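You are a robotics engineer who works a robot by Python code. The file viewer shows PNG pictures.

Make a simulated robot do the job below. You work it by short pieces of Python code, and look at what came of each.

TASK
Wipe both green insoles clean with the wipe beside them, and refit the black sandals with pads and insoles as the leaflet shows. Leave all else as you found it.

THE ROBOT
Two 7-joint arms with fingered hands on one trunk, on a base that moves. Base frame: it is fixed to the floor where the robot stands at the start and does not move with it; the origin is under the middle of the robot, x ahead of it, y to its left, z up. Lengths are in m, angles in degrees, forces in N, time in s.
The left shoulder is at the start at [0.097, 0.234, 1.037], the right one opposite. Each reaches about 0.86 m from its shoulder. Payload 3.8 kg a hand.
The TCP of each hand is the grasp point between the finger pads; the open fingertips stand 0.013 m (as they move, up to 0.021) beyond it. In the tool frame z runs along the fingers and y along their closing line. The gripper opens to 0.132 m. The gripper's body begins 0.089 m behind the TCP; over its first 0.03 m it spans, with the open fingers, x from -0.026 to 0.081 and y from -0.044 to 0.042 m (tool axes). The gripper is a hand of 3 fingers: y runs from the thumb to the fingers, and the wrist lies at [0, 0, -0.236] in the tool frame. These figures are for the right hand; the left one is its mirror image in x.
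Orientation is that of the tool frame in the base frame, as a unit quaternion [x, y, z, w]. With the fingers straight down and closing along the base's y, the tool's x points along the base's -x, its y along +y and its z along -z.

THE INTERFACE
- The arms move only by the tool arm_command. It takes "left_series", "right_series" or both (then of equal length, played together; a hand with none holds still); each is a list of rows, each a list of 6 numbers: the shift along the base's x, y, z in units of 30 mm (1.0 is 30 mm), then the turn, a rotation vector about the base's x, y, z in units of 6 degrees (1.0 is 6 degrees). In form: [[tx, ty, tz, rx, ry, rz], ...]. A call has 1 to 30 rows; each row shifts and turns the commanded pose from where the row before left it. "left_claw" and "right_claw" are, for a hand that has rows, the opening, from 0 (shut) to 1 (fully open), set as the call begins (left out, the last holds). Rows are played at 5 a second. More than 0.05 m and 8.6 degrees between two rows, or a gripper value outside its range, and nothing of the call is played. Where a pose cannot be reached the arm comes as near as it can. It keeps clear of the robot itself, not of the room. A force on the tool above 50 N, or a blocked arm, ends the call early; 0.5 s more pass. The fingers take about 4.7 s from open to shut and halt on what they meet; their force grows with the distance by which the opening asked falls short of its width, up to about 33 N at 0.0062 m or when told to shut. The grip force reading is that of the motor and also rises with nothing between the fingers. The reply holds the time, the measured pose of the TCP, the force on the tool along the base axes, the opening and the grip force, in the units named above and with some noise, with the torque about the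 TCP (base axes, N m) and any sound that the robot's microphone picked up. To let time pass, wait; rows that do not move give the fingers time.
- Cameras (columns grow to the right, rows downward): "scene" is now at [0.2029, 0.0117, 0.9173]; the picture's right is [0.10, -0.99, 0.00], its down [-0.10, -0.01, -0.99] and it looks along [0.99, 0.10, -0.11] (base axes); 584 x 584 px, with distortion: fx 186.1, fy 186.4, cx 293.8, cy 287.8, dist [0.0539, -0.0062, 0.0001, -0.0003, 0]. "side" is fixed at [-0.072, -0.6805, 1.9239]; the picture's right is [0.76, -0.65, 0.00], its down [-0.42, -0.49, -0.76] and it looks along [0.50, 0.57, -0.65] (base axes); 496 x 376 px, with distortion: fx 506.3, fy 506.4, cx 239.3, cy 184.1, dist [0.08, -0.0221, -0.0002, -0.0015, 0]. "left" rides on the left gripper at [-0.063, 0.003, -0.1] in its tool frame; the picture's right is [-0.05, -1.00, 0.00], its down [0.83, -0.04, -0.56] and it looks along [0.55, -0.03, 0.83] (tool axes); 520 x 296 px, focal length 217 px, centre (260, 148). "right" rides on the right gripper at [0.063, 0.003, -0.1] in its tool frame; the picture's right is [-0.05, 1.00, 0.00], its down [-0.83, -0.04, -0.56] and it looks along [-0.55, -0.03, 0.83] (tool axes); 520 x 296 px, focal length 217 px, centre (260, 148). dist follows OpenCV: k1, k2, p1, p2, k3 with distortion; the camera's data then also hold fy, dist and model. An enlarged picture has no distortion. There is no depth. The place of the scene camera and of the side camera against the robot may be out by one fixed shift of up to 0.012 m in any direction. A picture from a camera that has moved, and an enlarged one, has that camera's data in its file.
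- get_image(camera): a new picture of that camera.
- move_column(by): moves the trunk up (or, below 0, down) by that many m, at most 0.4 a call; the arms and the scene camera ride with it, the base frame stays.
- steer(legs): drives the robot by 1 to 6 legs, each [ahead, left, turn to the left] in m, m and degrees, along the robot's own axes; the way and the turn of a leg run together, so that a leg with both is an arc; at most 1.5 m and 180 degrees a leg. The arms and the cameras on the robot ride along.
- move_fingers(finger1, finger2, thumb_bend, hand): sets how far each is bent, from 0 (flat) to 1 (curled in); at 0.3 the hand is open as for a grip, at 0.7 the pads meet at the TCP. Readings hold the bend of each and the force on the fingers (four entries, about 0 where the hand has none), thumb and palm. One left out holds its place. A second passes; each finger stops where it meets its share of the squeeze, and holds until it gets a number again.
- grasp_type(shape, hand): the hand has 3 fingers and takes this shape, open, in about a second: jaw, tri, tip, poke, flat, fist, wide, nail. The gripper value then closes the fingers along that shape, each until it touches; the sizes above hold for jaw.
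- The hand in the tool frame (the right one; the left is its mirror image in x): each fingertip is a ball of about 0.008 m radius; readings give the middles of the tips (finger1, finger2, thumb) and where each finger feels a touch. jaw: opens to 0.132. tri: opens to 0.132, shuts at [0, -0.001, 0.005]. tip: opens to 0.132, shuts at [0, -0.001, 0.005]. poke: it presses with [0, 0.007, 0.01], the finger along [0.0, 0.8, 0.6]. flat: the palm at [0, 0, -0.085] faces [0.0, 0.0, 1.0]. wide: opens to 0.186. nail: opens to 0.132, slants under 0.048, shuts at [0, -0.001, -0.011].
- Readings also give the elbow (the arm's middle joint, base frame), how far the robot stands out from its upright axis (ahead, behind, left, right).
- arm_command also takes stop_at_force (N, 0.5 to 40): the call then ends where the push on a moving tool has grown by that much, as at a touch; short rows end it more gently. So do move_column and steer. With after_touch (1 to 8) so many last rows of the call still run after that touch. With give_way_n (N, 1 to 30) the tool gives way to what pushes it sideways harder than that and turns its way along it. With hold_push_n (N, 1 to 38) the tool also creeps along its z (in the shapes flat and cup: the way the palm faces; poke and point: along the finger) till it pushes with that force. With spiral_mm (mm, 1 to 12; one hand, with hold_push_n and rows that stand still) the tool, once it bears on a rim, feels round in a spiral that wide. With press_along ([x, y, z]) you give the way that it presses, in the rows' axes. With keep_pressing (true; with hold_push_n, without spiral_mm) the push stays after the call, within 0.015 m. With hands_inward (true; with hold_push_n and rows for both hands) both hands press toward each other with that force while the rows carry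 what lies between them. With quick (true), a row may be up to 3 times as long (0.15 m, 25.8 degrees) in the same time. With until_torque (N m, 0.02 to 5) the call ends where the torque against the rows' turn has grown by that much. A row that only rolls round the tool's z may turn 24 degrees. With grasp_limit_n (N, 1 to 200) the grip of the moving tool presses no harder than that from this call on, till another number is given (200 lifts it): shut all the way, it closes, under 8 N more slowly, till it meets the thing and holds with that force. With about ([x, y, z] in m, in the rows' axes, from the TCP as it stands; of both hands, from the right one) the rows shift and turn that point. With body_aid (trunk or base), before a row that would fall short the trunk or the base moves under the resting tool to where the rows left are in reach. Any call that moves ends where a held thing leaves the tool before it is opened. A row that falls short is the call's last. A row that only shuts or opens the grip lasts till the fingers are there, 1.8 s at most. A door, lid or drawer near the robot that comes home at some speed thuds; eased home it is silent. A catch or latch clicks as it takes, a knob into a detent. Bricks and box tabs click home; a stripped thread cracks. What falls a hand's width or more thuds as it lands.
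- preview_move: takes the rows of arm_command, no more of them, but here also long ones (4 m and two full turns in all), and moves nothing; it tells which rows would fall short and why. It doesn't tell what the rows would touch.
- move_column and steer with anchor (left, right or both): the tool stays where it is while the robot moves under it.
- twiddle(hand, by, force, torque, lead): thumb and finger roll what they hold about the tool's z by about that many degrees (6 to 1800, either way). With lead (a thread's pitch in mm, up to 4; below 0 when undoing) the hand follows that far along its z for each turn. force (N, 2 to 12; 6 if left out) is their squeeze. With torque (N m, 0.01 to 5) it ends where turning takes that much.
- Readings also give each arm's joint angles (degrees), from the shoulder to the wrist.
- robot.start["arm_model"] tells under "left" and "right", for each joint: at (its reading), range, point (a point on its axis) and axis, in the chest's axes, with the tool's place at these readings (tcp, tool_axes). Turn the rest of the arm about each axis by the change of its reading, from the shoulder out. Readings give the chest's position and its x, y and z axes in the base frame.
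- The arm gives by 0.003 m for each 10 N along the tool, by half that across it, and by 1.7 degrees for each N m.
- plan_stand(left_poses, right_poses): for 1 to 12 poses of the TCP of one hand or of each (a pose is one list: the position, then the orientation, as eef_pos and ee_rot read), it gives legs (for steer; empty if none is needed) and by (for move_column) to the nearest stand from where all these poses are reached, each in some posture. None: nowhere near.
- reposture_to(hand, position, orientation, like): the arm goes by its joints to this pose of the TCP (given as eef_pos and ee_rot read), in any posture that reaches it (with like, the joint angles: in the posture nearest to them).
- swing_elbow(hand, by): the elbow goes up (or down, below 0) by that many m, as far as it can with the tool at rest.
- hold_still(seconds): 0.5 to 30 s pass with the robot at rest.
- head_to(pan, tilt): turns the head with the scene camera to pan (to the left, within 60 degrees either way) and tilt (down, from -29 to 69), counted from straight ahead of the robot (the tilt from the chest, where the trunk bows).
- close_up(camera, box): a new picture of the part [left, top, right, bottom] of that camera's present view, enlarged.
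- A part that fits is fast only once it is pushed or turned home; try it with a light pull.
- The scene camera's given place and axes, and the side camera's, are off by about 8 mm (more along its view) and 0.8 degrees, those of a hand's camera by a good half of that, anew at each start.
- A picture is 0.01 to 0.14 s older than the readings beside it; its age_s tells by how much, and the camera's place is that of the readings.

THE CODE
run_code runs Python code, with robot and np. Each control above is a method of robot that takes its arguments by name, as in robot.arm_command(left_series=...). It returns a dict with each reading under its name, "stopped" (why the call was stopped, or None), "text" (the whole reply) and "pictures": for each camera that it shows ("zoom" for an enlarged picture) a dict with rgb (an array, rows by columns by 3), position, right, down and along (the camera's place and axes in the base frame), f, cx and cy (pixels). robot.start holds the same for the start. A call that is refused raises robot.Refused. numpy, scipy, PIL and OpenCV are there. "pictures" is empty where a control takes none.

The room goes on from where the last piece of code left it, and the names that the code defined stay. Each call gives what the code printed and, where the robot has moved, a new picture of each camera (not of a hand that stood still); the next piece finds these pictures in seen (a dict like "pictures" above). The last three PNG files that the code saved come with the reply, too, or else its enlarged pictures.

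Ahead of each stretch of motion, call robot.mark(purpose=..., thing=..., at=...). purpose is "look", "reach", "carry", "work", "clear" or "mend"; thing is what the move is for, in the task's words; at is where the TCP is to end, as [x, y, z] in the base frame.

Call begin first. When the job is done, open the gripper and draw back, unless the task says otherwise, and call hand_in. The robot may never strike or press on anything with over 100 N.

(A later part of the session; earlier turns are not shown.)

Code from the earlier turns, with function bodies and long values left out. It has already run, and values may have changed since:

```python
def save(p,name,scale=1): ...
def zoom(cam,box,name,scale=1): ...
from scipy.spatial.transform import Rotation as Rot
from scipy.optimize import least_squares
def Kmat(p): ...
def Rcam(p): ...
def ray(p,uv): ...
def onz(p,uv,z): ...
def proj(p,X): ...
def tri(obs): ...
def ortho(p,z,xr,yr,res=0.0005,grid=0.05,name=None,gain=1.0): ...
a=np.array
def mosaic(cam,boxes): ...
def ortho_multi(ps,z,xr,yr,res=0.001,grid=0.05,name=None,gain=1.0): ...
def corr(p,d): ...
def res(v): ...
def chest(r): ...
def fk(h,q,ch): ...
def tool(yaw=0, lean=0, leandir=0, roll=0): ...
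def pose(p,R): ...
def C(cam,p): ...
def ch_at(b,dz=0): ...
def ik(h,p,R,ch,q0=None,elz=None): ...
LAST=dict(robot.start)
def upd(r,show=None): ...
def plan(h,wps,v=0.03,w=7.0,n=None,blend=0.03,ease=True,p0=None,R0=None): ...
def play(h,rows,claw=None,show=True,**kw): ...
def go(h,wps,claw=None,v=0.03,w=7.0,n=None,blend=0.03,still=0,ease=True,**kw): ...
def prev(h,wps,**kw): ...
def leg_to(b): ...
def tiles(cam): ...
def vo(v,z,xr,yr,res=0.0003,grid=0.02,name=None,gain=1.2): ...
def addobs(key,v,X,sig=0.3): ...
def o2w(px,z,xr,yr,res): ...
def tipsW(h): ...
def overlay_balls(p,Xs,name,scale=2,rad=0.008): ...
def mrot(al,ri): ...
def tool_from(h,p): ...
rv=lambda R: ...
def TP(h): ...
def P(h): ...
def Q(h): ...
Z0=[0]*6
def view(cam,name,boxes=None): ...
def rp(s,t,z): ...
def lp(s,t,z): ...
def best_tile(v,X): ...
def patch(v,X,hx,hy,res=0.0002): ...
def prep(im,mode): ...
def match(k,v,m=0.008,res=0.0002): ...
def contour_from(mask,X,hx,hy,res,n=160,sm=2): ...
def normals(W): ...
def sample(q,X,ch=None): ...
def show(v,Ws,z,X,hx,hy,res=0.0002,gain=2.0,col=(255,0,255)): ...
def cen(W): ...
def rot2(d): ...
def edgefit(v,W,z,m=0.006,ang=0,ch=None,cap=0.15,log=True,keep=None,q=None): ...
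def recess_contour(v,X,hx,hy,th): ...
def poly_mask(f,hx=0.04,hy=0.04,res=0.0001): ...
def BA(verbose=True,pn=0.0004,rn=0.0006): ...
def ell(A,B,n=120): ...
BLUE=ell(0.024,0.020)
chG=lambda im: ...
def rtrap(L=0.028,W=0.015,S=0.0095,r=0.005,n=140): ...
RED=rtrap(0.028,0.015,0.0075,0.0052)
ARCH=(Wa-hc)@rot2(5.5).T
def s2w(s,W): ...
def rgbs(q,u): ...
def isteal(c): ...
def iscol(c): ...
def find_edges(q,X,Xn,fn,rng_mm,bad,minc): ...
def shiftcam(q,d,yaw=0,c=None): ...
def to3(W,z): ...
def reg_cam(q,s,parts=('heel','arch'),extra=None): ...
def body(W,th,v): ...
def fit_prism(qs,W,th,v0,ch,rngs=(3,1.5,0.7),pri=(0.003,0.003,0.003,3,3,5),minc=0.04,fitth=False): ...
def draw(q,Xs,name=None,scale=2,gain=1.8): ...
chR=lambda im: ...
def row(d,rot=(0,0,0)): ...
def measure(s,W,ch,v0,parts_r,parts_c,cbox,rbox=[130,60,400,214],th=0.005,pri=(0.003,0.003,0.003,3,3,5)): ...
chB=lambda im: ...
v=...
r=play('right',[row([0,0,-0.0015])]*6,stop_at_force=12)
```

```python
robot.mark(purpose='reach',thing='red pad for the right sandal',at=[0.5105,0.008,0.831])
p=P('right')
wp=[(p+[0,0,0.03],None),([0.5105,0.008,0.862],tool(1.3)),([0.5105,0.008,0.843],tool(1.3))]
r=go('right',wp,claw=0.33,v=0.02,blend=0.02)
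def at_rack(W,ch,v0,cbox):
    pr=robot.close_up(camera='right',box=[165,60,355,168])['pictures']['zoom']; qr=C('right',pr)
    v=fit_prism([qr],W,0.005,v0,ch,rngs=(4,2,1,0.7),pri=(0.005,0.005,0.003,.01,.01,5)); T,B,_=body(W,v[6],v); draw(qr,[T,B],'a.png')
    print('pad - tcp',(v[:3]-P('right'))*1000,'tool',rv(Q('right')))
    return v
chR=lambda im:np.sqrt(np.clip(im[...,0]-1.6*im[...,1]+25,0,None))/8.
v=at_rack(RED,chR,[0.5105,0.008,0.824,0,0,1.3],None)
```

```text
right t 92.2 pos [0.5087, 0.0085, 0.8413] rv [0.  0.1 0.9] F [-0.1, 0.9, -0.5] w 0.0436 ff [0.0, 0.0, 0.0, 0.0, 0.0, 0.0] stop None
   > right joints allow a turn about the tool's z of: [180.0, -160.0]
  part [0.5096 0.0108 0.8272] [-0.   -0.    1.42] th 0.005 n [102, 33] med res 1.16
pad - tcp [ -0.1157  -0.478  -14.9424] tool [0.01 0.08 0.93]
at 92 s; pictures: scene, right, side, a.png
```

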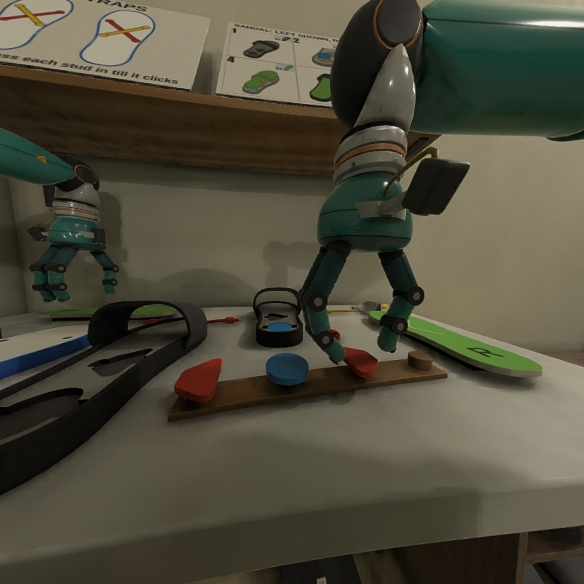

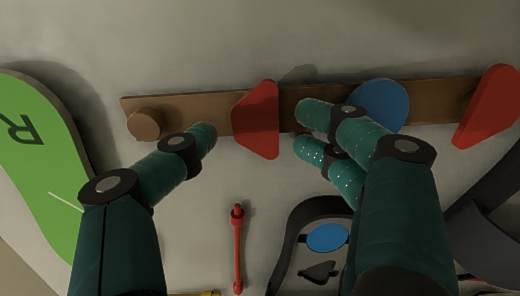

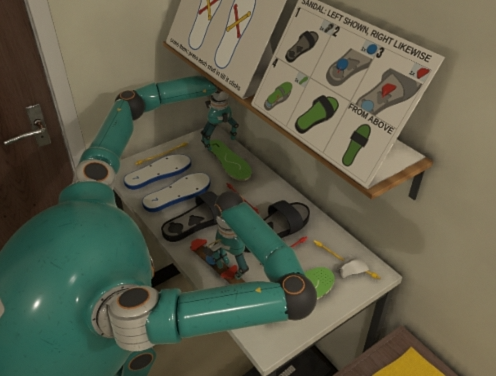

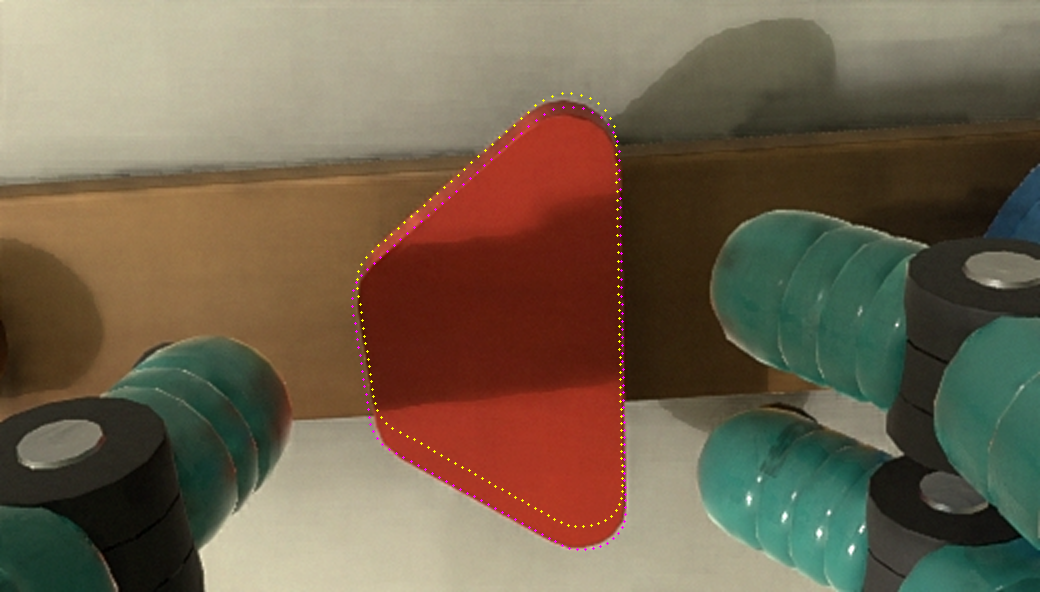

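```python
from scipy.spatial import cKDTree
sel=abs(ARCH[:,0]-0.0659)>0.0095
def sd(Wm,Pts):
    N=normals(Wm); i=cKDTree(Wm).query(Pts)[1]; return ((Pts-Wm[i])*N[i]).sum(1)
def sdtrap(Pts,L,W,S,r):
    pts=a([[L-r,W-r],[-(L-r),W-r],[-S,-(W-r)],[S,-(W-r)]]); d=[]
    for i in range(4):
        A,B=pts[i],pts[(i+1)%4]; t=np.clip(((Pts-A)@(B-A))/((B-A)@(B-A)),0,1); d.append(np.linalg.norm(Pts-A-t[:,None]*(B-A),axis=1))
    return np.min(d,0)-r
s=least_squares(lambda v:(sdtrap((ARCH[sel]-v[:2])@rot2(-v[2]*1000).T,v[3],0.015,v[4],v[5])-0.0006)*1000,[0.066,0.0045,0,0.028,0.008,0.005],x_scale=0.001); print(s.x*1000,np.std(s.fun))
pr=robot.close_up(camera='right',box=[165,60,355,168])['pictures']['zoom']; qr=C('right',pr)
RED=rtrap(s.x[3],0.015,s.x[4],s.x[5]); ARC0=s.x[:2].copy(); ARCY=s.x[2]*1000
for nm,ch in [('lin',lambda im:(im[...,0]-1.6*im[...,1])/100.),('sqrt',chR)]:
    print(nm); v=at_rack(RED,ch,[0.5105,0.010,0.824,0,0,1.3],None)
chR=lambda im:(im[...,0]-1.6*im[...,1])/100.
v=at_rack(RED,chR,[0.5105,0.010,0.824,0,0,1.3],None)
```

```text
[65.9182  4.4607  0.4988 28.006   8.0689  6.1481] 0.03774852668278328
lin
  part [0.5111 0.011  0.8245] [0.   0.   1.47] th 0.005 n [102, 37] med res 0.31
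pad - tcp [  1.4106  -0.262  -17.6059] tool [0.01 0.08 0.93]
sqrt
  part [0.511  0.011  0.8248] [0.   0.   1.46] th 0.005 n [102, 37] med res 0.33
pad - tcp [  1.2475  -0.2588 -17.3635] tool [0.01 0.08 0.93]
  part [0.5111 0.011  0.8245] [0.   0.   1.47] th 0.005 n [102, 37] med res 0.31
pad - tcp [  1.4103  -0.2589 -17.6045] tool [0.01 0.08 0.93]
at 92 s; pictures: a.png
```

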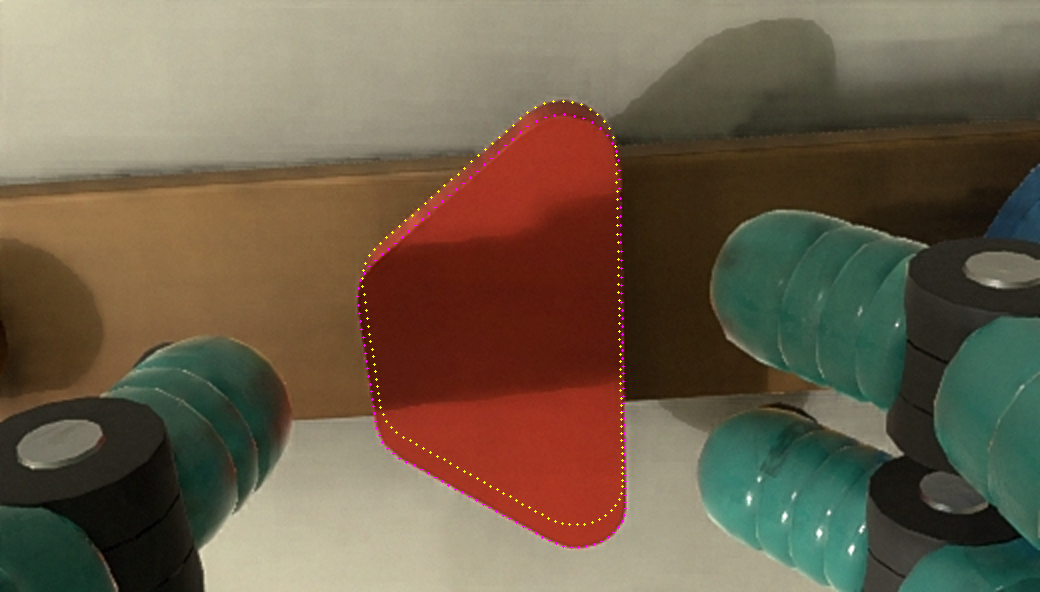

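```python
d=a([0.0014,-0.0002,-0.0109])
r=play('right',[row(d*0.4,[0,0,0.3]),row(d*0.35,[0,0,0.2]),row(d*0.25)])
r=play('right',[Z0]*2,claw=0.13,grasp_limit_n=5)
print(r['right_fingertips'],r.get('right_touch'))
def inhand(W,ch,yaw0,th=0.005):
    pr=robot.close_up(camera='right',box=[165,65,355,173])['pictures']['zoom']; qr=C('right',pr)
    v=fit_prism([qr],W,th,np.r_[P('right')+[0,0,-0.006],0,0,yaw0],ch,rngs=(4,2,1,0.7),pri=(0.005,0.005,0.003,3,3,5)); T,B,_=body(W,v[6],v); draw(qr,[T,B],'c.png')
    print('pad - tcp',(v[:3]-P('right'))*1000,'tool',rv(Q('right'))); return v
v=inhand(RED,chR,1.4)
ff=r['right_finger forces']
if min(ff[0],ff[1],ff[4])>0.8:
    tg=s2w('R',ARC0); print('target',tg)
    robot.mark(purpose='carry',thing='red pad into the right sandal arch',at=[float(tg[0]),float(tg[1]),0.837])
    p=P('right')
    r=go('right',[(p+[0,0,0.03],None),(np.r_[tg-[0.01,0],0.862],tool(-5)),(np.r_[tg,0.845],tool(-5))],v=0.02,blend=0.02)
    v=measure('R',RED,chR,np.r_[tg,0.838,0,0,-5],('arch',),('arch',),[240,275,320,355])
```

```text
right t 93.1 pos [0.5134, 0.0099, 0.8284] rv [0.  0.1 1.5] F [0.2, -1.2, -0.3] w 0.0436 ff [0.0, 0.0, 0.1, 0.0, 0.0, 0.0] stop None
   > right joints allow a turn about the tool's z of: [180.0, -160.0]
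right t 94.1 pos [0.5132, 0.0098, 0.8284] rv [0.  0.1 1.5] F [-0.3, 0.0, -0.3] w 0.0252 ff [2.3, 2.7, 0.0, 0.1, 4.8, 0.0] stop None
   > right joints allow a turn about the tool's z of: [180.0, -160.0]
[[0.0119, 0.0223, 0.0051], [-0.0114, 0.0217, 0.0064], [0.0, -0.0219, 0.0035]] [[0.012, 0.0156, 0.0053], [-0.0108, 0.0151, 0.0064], [-0.0001, -0.0155, 0.0067]]
  part [0.5084 0.009  0.8235] [ 0.04 -0.8  -0.01] th 0.005 n [85, 36] med res 0.28
pad - tcp [-0.967   0.441  -6.6615] tool [-0.05  0.07  1.44]
target [0.7079 0.0712]
right t 97.5 pos [0.71, 0.0705, 0.8443] rv [-0.3 -0.1 -4.8] F [0.5, -0.3, 0.5] w 0.0249 ff [2.2, 2.6, 0.1, 0.0, 4.8, 0.1] stop None
   > right joints allow a turn about the tool's z of: [210.0, -130.0]
  cam shift [ 0.69 -1.32 -0.52] yaw -0.04 n [61] med res 0.29
  cam shift [-1.47 -0.28 -0.07] yaw 0.35 n [153] med res 0.21
  part [0.7097 0.0709 0.8383] [-0.52 -1.3  -6.12] th 0.005 n [77, 35, 46, 40] med res 0.48
at 98 s; pictures: scene, right, side, c.png, a.png, b.png
```

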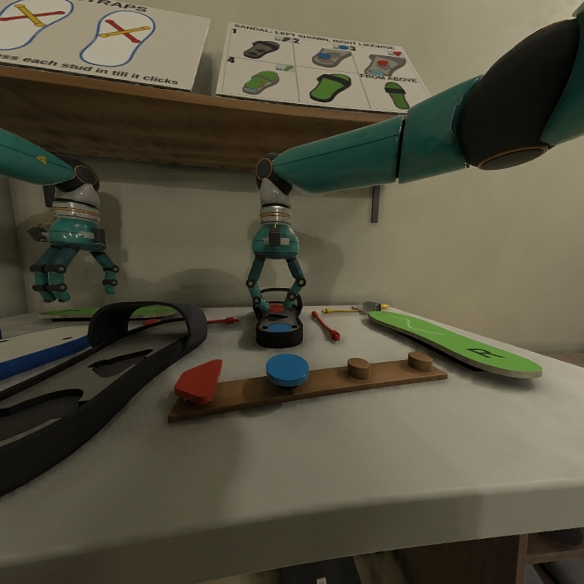

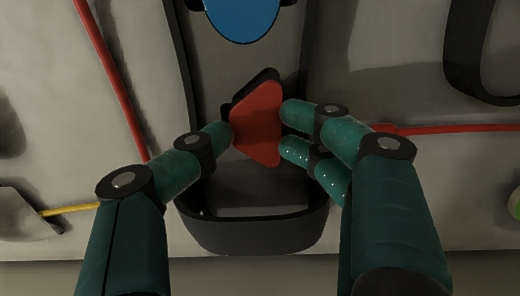

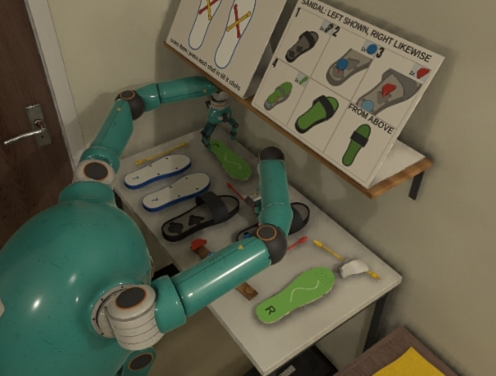

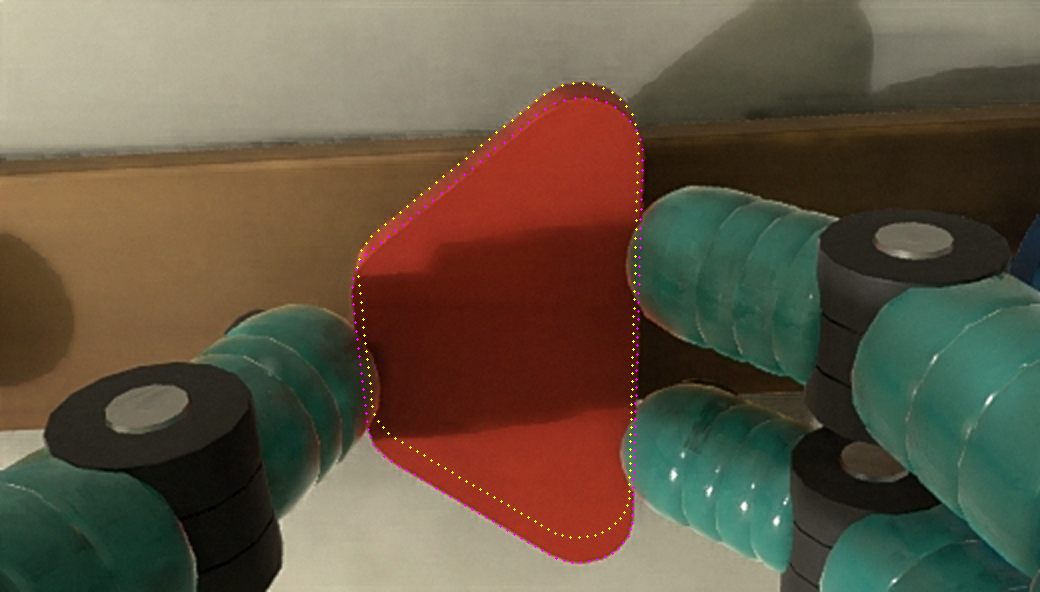

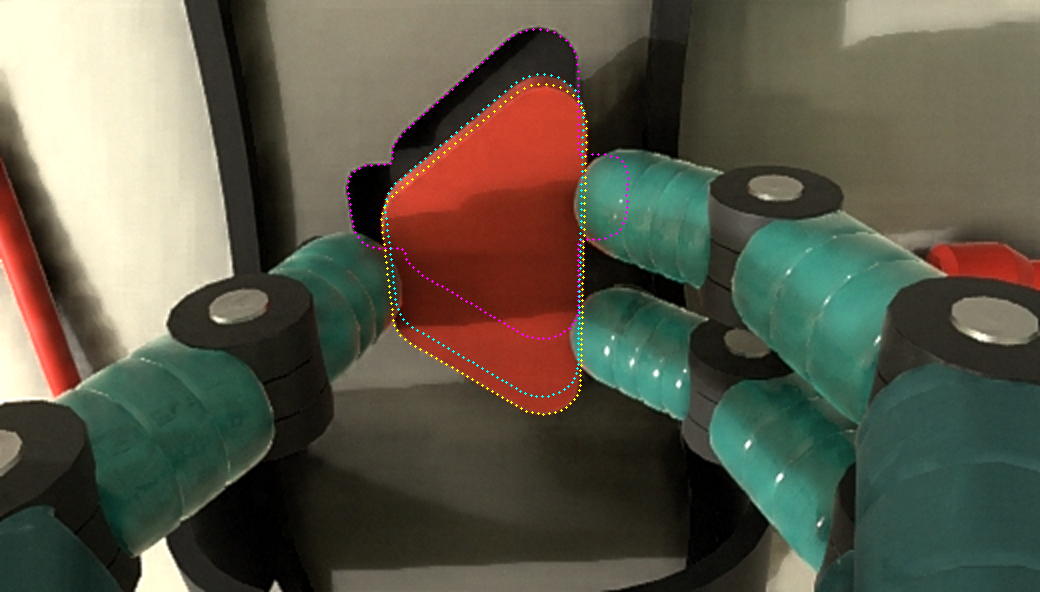

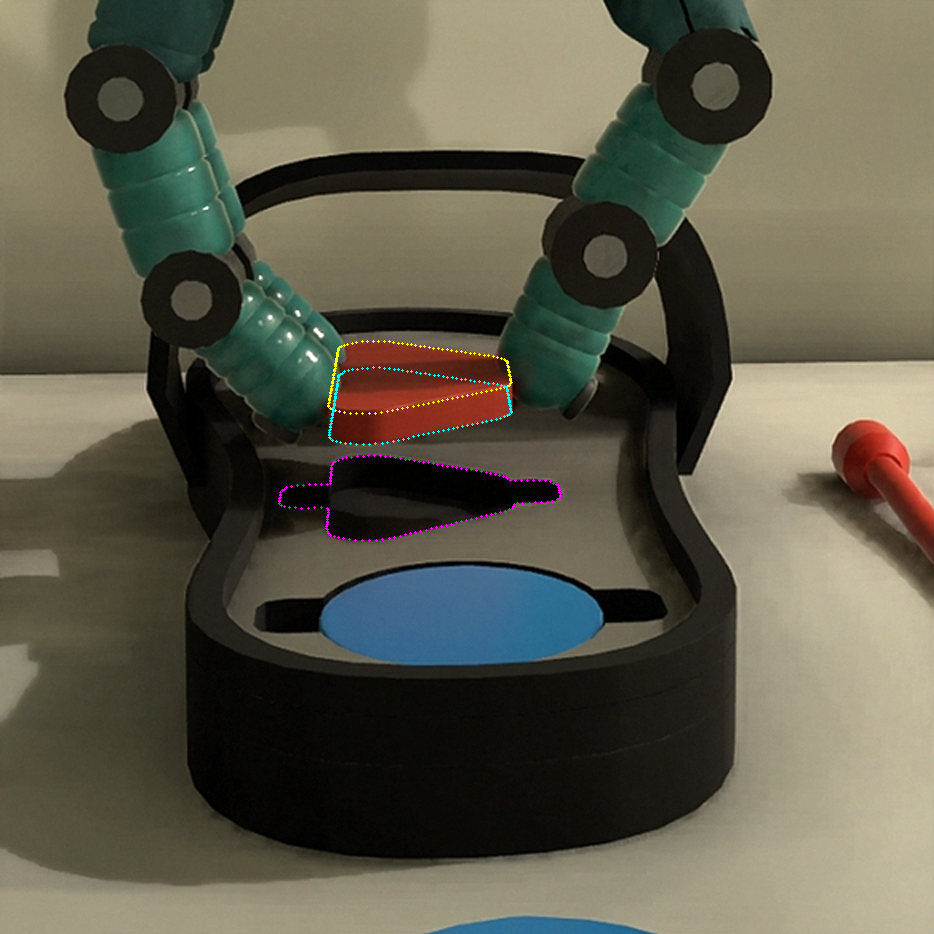

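```python
r=play('right',[row([-0.0018,0.0003,-0.004],[0,0,1.1]),row([0,0,-0.002]),row([0,0,-0.0012]),row([0,0,-0.0008])],stop_at_force=2)
v=measure('R',RED,chR,np.r_[tg,0.8305,-0.5,-1.2,-5],('arch',),('arch',),[240,275,320,355]); print((v[:2]-tg)*1000)
```

```text
right t 98.5 pos [0.7096, 0.0711, 0.8372] rv [-0.2 -0.1 -3.7] F [-0.5, -1.1, 0.4] w 0.0249 ff [2.2, 2.8, 0.0, 0.0, 4.8, 0.0] stop None
   > right joints allow a turn about the tool's z of: [210.0, -130.0]
  cam shift [ 0.    0.36 -0.78] yaw 0.0 n [49] med res 0.28
  cam shift [-0.08 -0.16 -0.45] yaw -0.02 n [95] med res 0.22
  part [0.708  0.071  0.8303] [-0.55 -1.12 -5.26] th 0.005 n [78, 34, 46, 40] med res 0.67
[ 0.0797 -0.211 ]
at 99 s; pictures: scene, right, side, a.png, b.png
```

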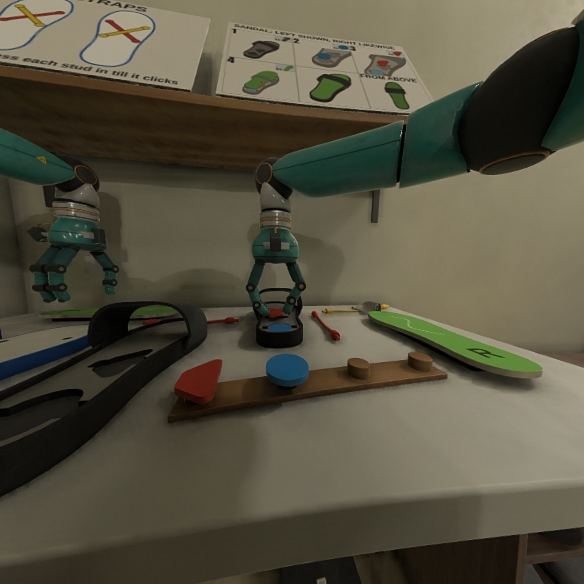

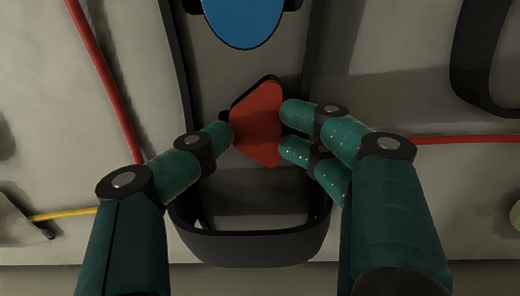

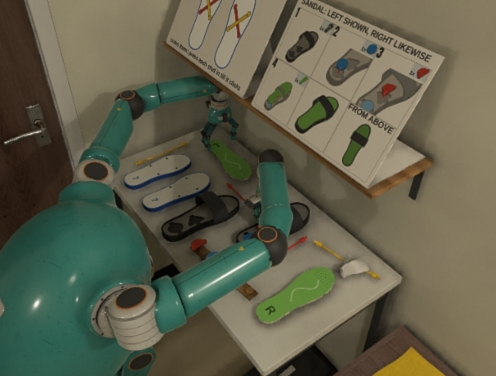

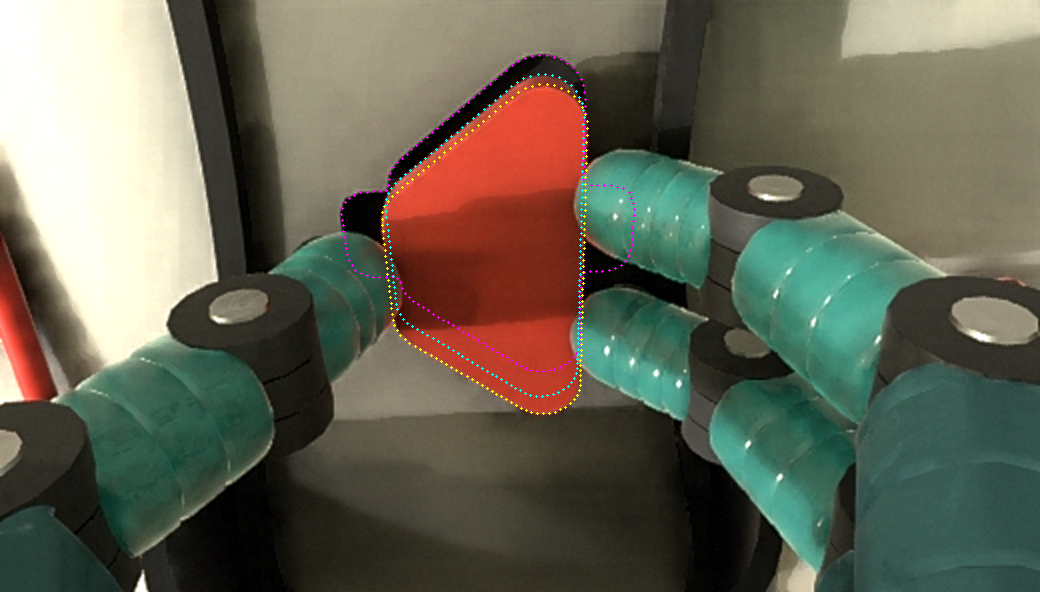

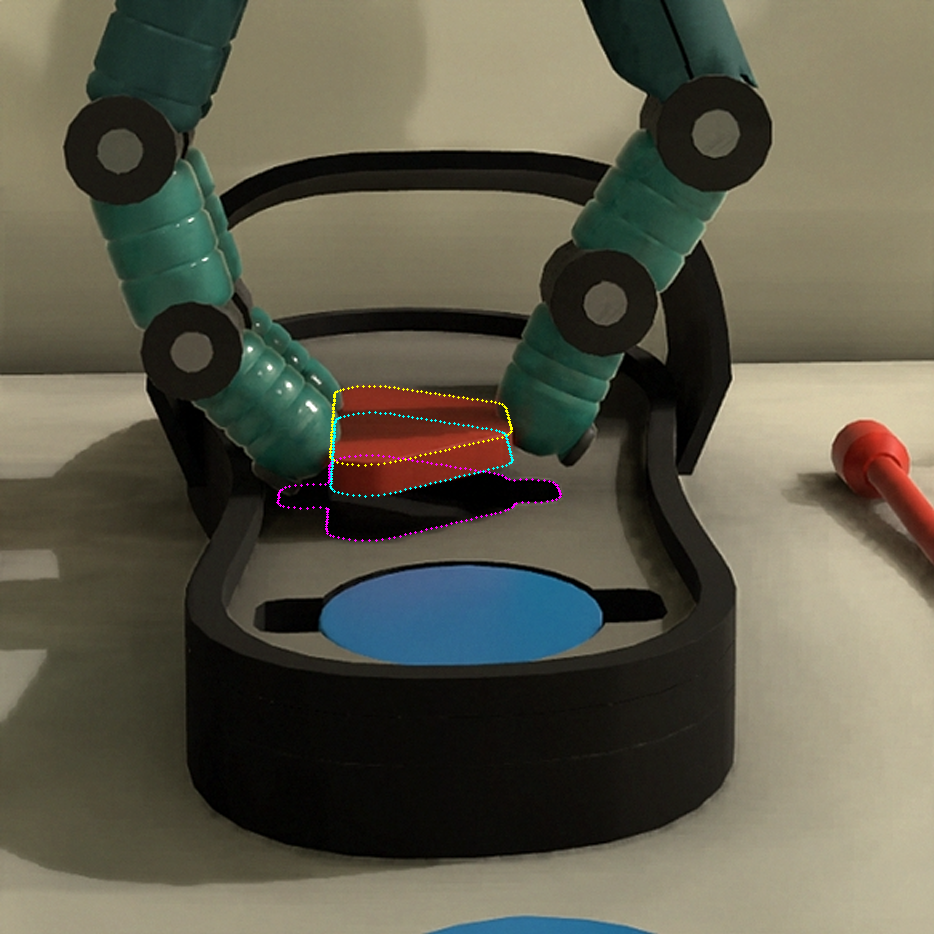

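```python
r=play('right',[row([0,0,-0.001])])
r=play('right',[Z0]*2,claw=0.235)
def look(rbox,cbox):
    draw(robot.close_up(camera='right',box=rbox)['pictures']['zoom'],[],'a.png'); draw(robot.close_up(camera='scene',box=cbox)['pictures']['zoom'],[],'b.png',1.6)
look([130,50,400,204],[250,295,310,355])
```

```text
right t 98.9 pos [0.7092, 0.0705, 0.8354] rv [-0.2 -0.1 -3.8] F [0.4, -0.4, 0.0] w 0.0249 ff [2.2, 2.7, 0.0, 0.0, 4.8, 0.1] stop None
   > right joints allow a turn about the tool's z of: [210.0, -130.0]
right t 100.0 pos [0.7092, 0.0706, 0.8356] rv [-0.2 -0.1 -3.8] F [-0.3, -0.1, 0.2] w 0.0305 ff [0.1, 0.1, 0.0, 0.0, 0.1, 0.0] stop None
   > right joints allow a turn about the tool's z of: [210.0, -130.0]
at 100 s; pictures: scene, right, side, a.png, b.png
```

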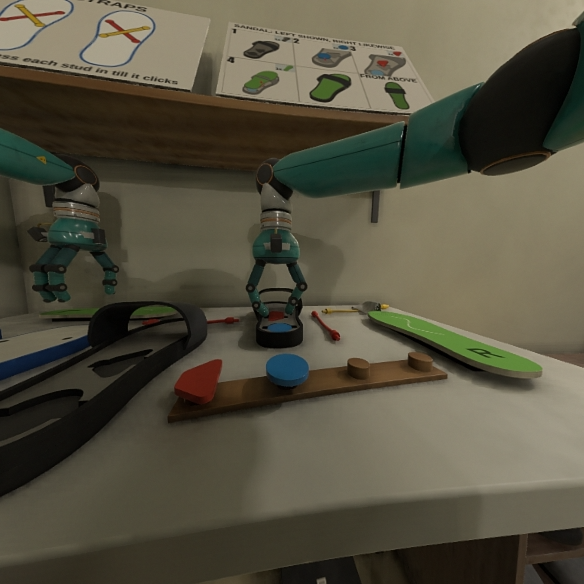

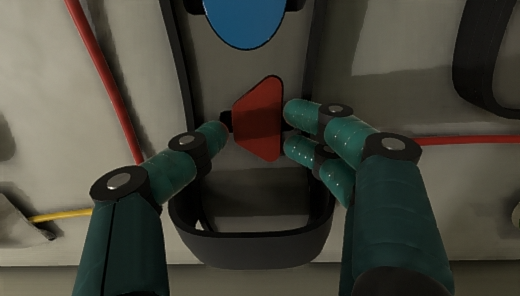

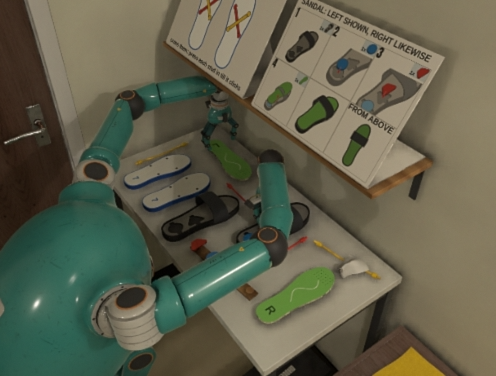

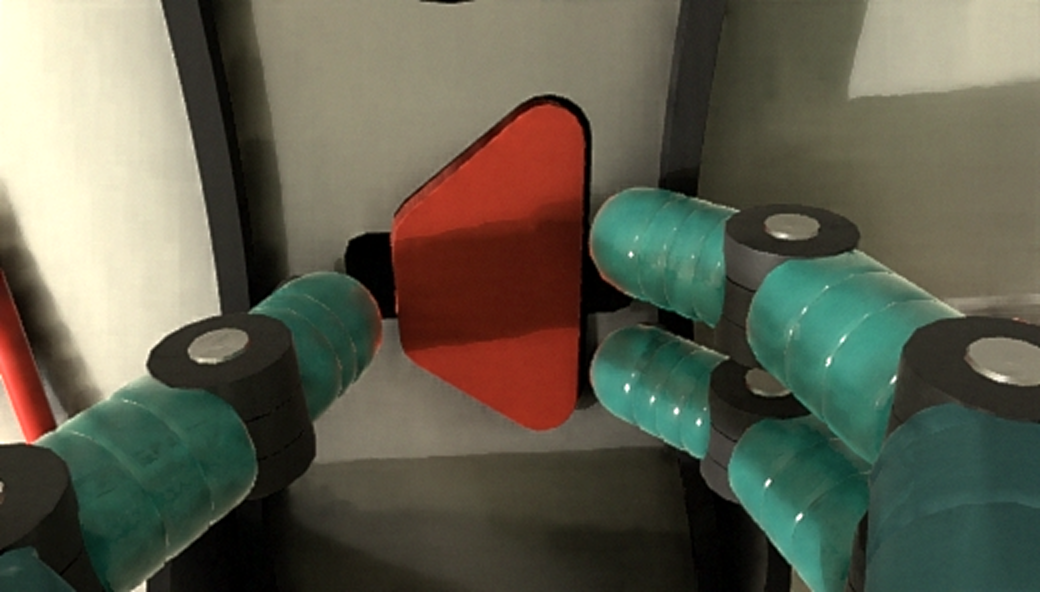

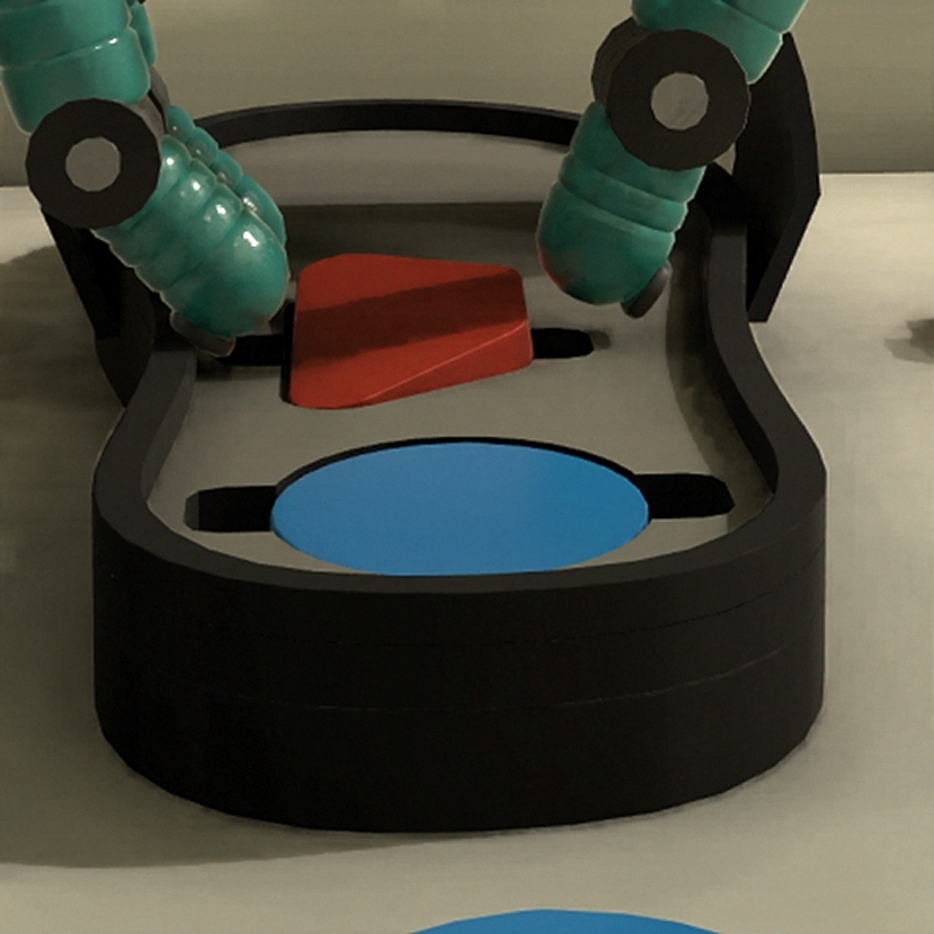

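```python
def regtool(h,s,parts=('heel','arch'),box=[90,0,430,193],extra=None):
    p=robot.close_up(camera=h,box=box)['pictures']['zoom']; q0=C(h,p); q,Xs=reg_cam(q0,s,parts,extra)
    t,R=tool_from(h,p); return t+q['position']-q0['position'],R,q,Xs
t,R,q,Xs=regtool('right','R')
pc=robot.close_up(camera='scene',box=[250,295,310,355])['pictures']['zoom']; qc,Xc=reg_cam(C('scene',pc),'R')
T=t+R.apply(a(LAST['right_fingertips'])); print(t,T,(T[:,:2]-tg)@rot2(5).T)
# corner of the pad top, seen in both pictures
print(onz(qc,a([528,319])/1.6,0.8215),onz(qc,a([345,253])/1.6,0.8227))
for dx,dy in [(0.0005,-0.0005)]:
    Tp,Bp,_=body(RED,0.005,np.r_[tg+[dx-0.0005,dy+0.0004],0.8207,-4.3,-5.6,-5]); draw(q,Xs+[Tp,Bp],'a.png'); draw(qc,Xc+[Tp,Bp],'b.png',1.6)
```

```text
cam shift [-0.72  0.4  -2.58] yaw -0.36 n [20, 24] med res 0.6
  cam shift [ 0.99 -0.08 -0.78] yaw -0.19 n [66, 65] med res 0.39
[0.7093 0.0701 0.8355] [[0.6987 0.0951 0.8302]
 [0.7229 0.0933 0.8295]
 [0.7066 0.0464 0.8313]] [[-0.0113  0.0229]
 [ 0.013   0.0233]
 [ 0.0008 -0.0249]]
[0.7043 0.0559 0.8215] [0.7414 0.0757 0.8227]
at 100 s; pictures: a.png, b.png
```

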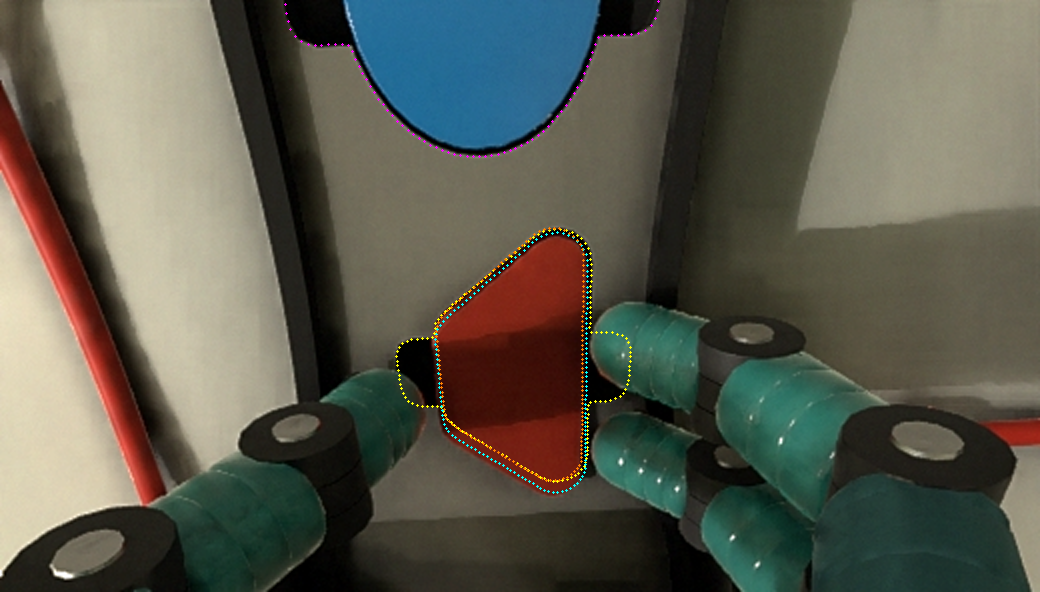

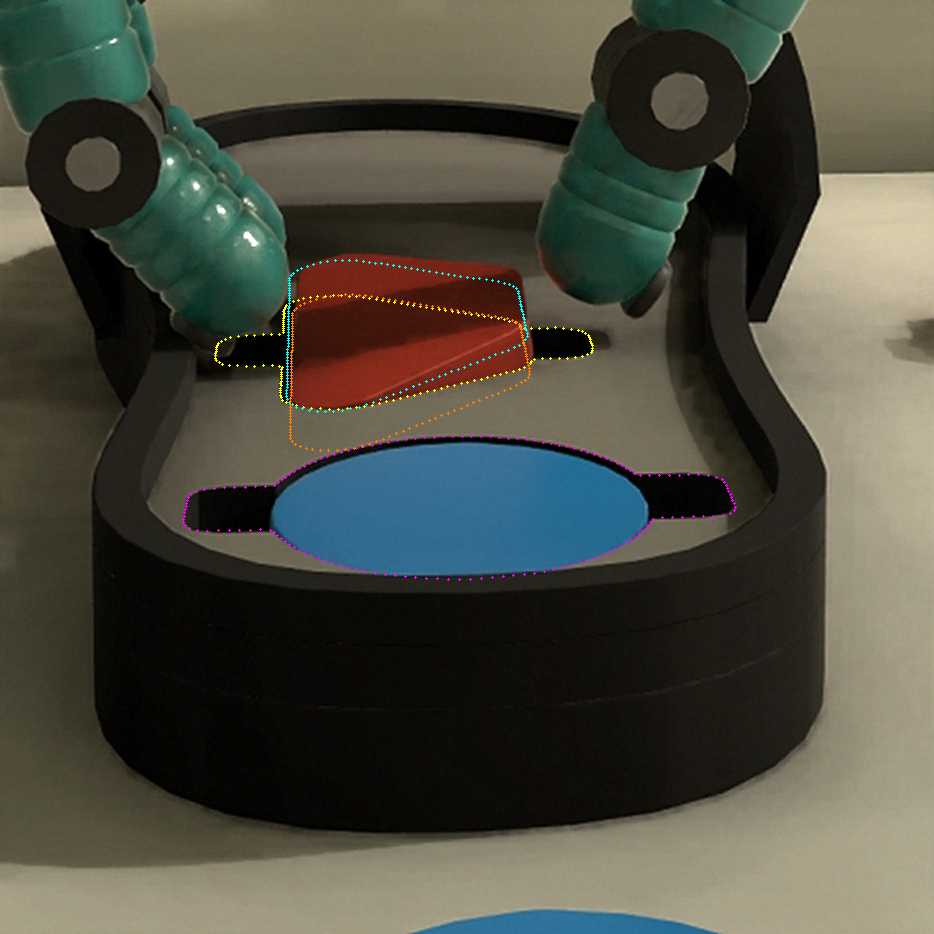

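```python
def tip_to(h,i,Xtip,R,off):
    # TCP (in the frame of P(h)) that puts fingertip i at Xtip of the registered frame
    return a(Xtip)-R.apply(LAST[h+'_fingertips'][i])-off
off=t-P('right')
Rn=Rot.from_rotvec(np.radians(8)*a([np.cos(np.radians(-5)),np.sin(np.radians(-5)),0]))*tool(0)
A=np.r_[tg+a([0.0155,-0.024])@rot2(-5).T,0.8288]; B=np.r_[tg+a([0.0115,-0.0172])@rot2(-5).T,0.8286]
robot.mark(purpose='work',thing='nudge the red pad into its recess',at=[float(x) for x in tip_to('right',2,B,Rn,0)])
r=go('right',[(tip_to('right',2,A,Rn,off),Rn)],v=0.006,w=3,ease=False)
t,R,q,Xs=regtool('right','R',('heel','arch')); T=t+R.apply(a(LAST['right_fingertips'])); print(T[2],(T[:,:2]-tg)@rot2(5).T)
look([130,30,400,184],[250,295,310,355])
```

```text
right t 101.2 pos [0.723, 0.0686, 0.8357] rv [ 8.1 -0.5  0. ] F [-0.5, -0.5, -0.4] w 0.0307 ff [0.1, 0.0, 0.0, 0.0, 0.0, 0.0] stop None
   > right joints allow a turn about the tool's z of: [220.0, -120.0]
  cam shift [-1.6   0.81  0.91] yaw -0.05 n [0, 41] med res 0.44
[0.7206 0.0467 0.8321] [[-0.0005  0.022 ]
 [ 0.0237  0.0247]
 [ 0.0148 -0.0234]]
at 101 s; pictures: scene, right, side, a.png, b.png
```

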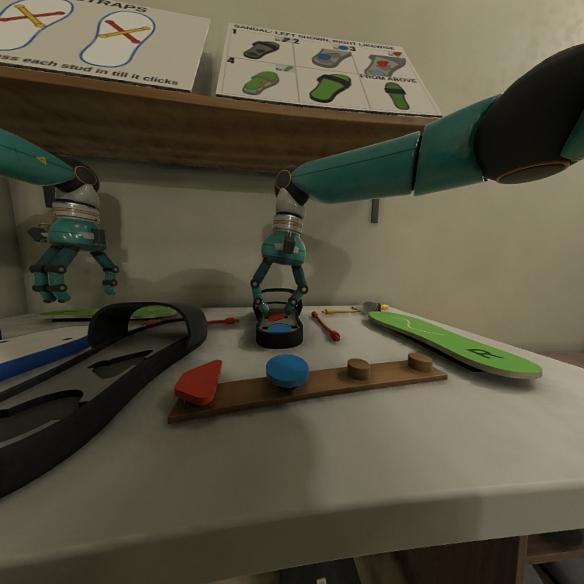

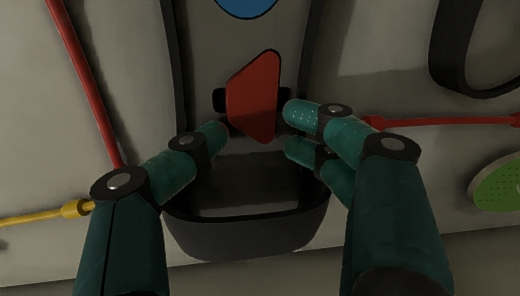

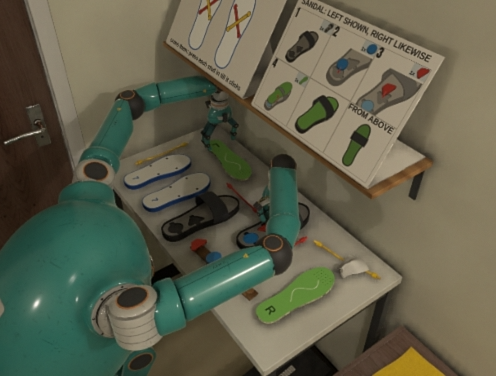

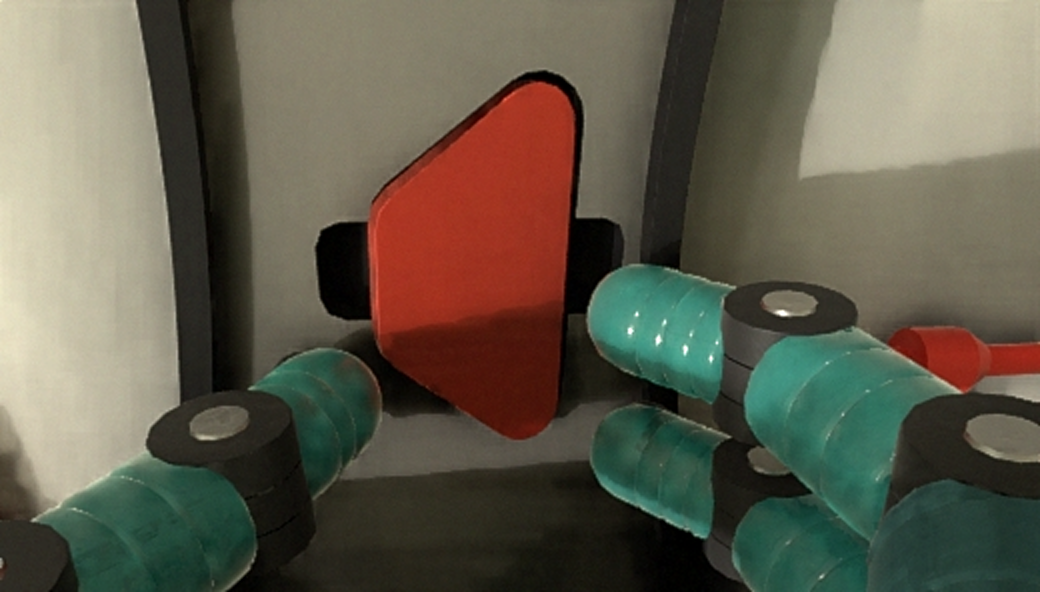

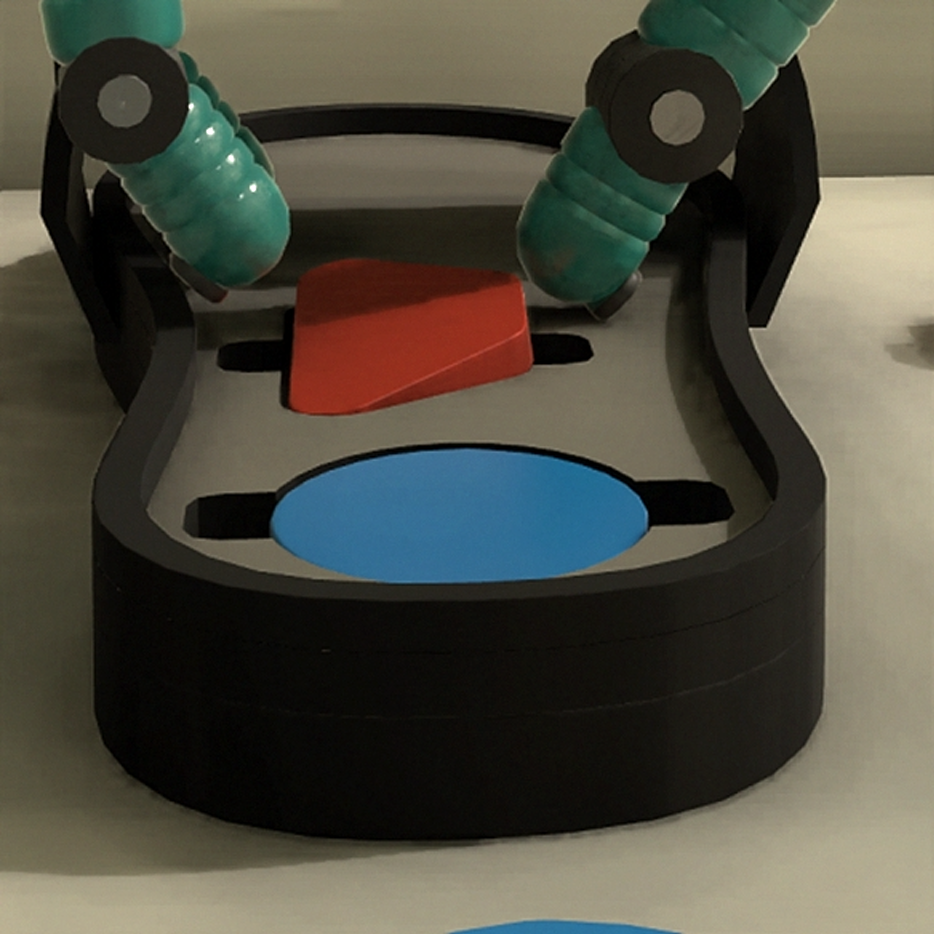

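```python
d=B-A
r=play('right',[row(d/6)]*6,stop_at_force=2.5)
look([130,30,400,184],[250,295,310,355])
```

```text
right t 102.6 pos [0.7188, 0.0757, 0.8371] rv [ 8.1 -0.5 -0.1] F [-0.5, -1.0, 0.1] w 0.0307 ff [0.0, 0.0, 0.0, 0.1, 0.1, 0.0] stop None
   > right joints allow a turn about the tool's z of: [210.0, -130.0]
at 103 s; pictures: scene, right, side, a.png, b.png
```

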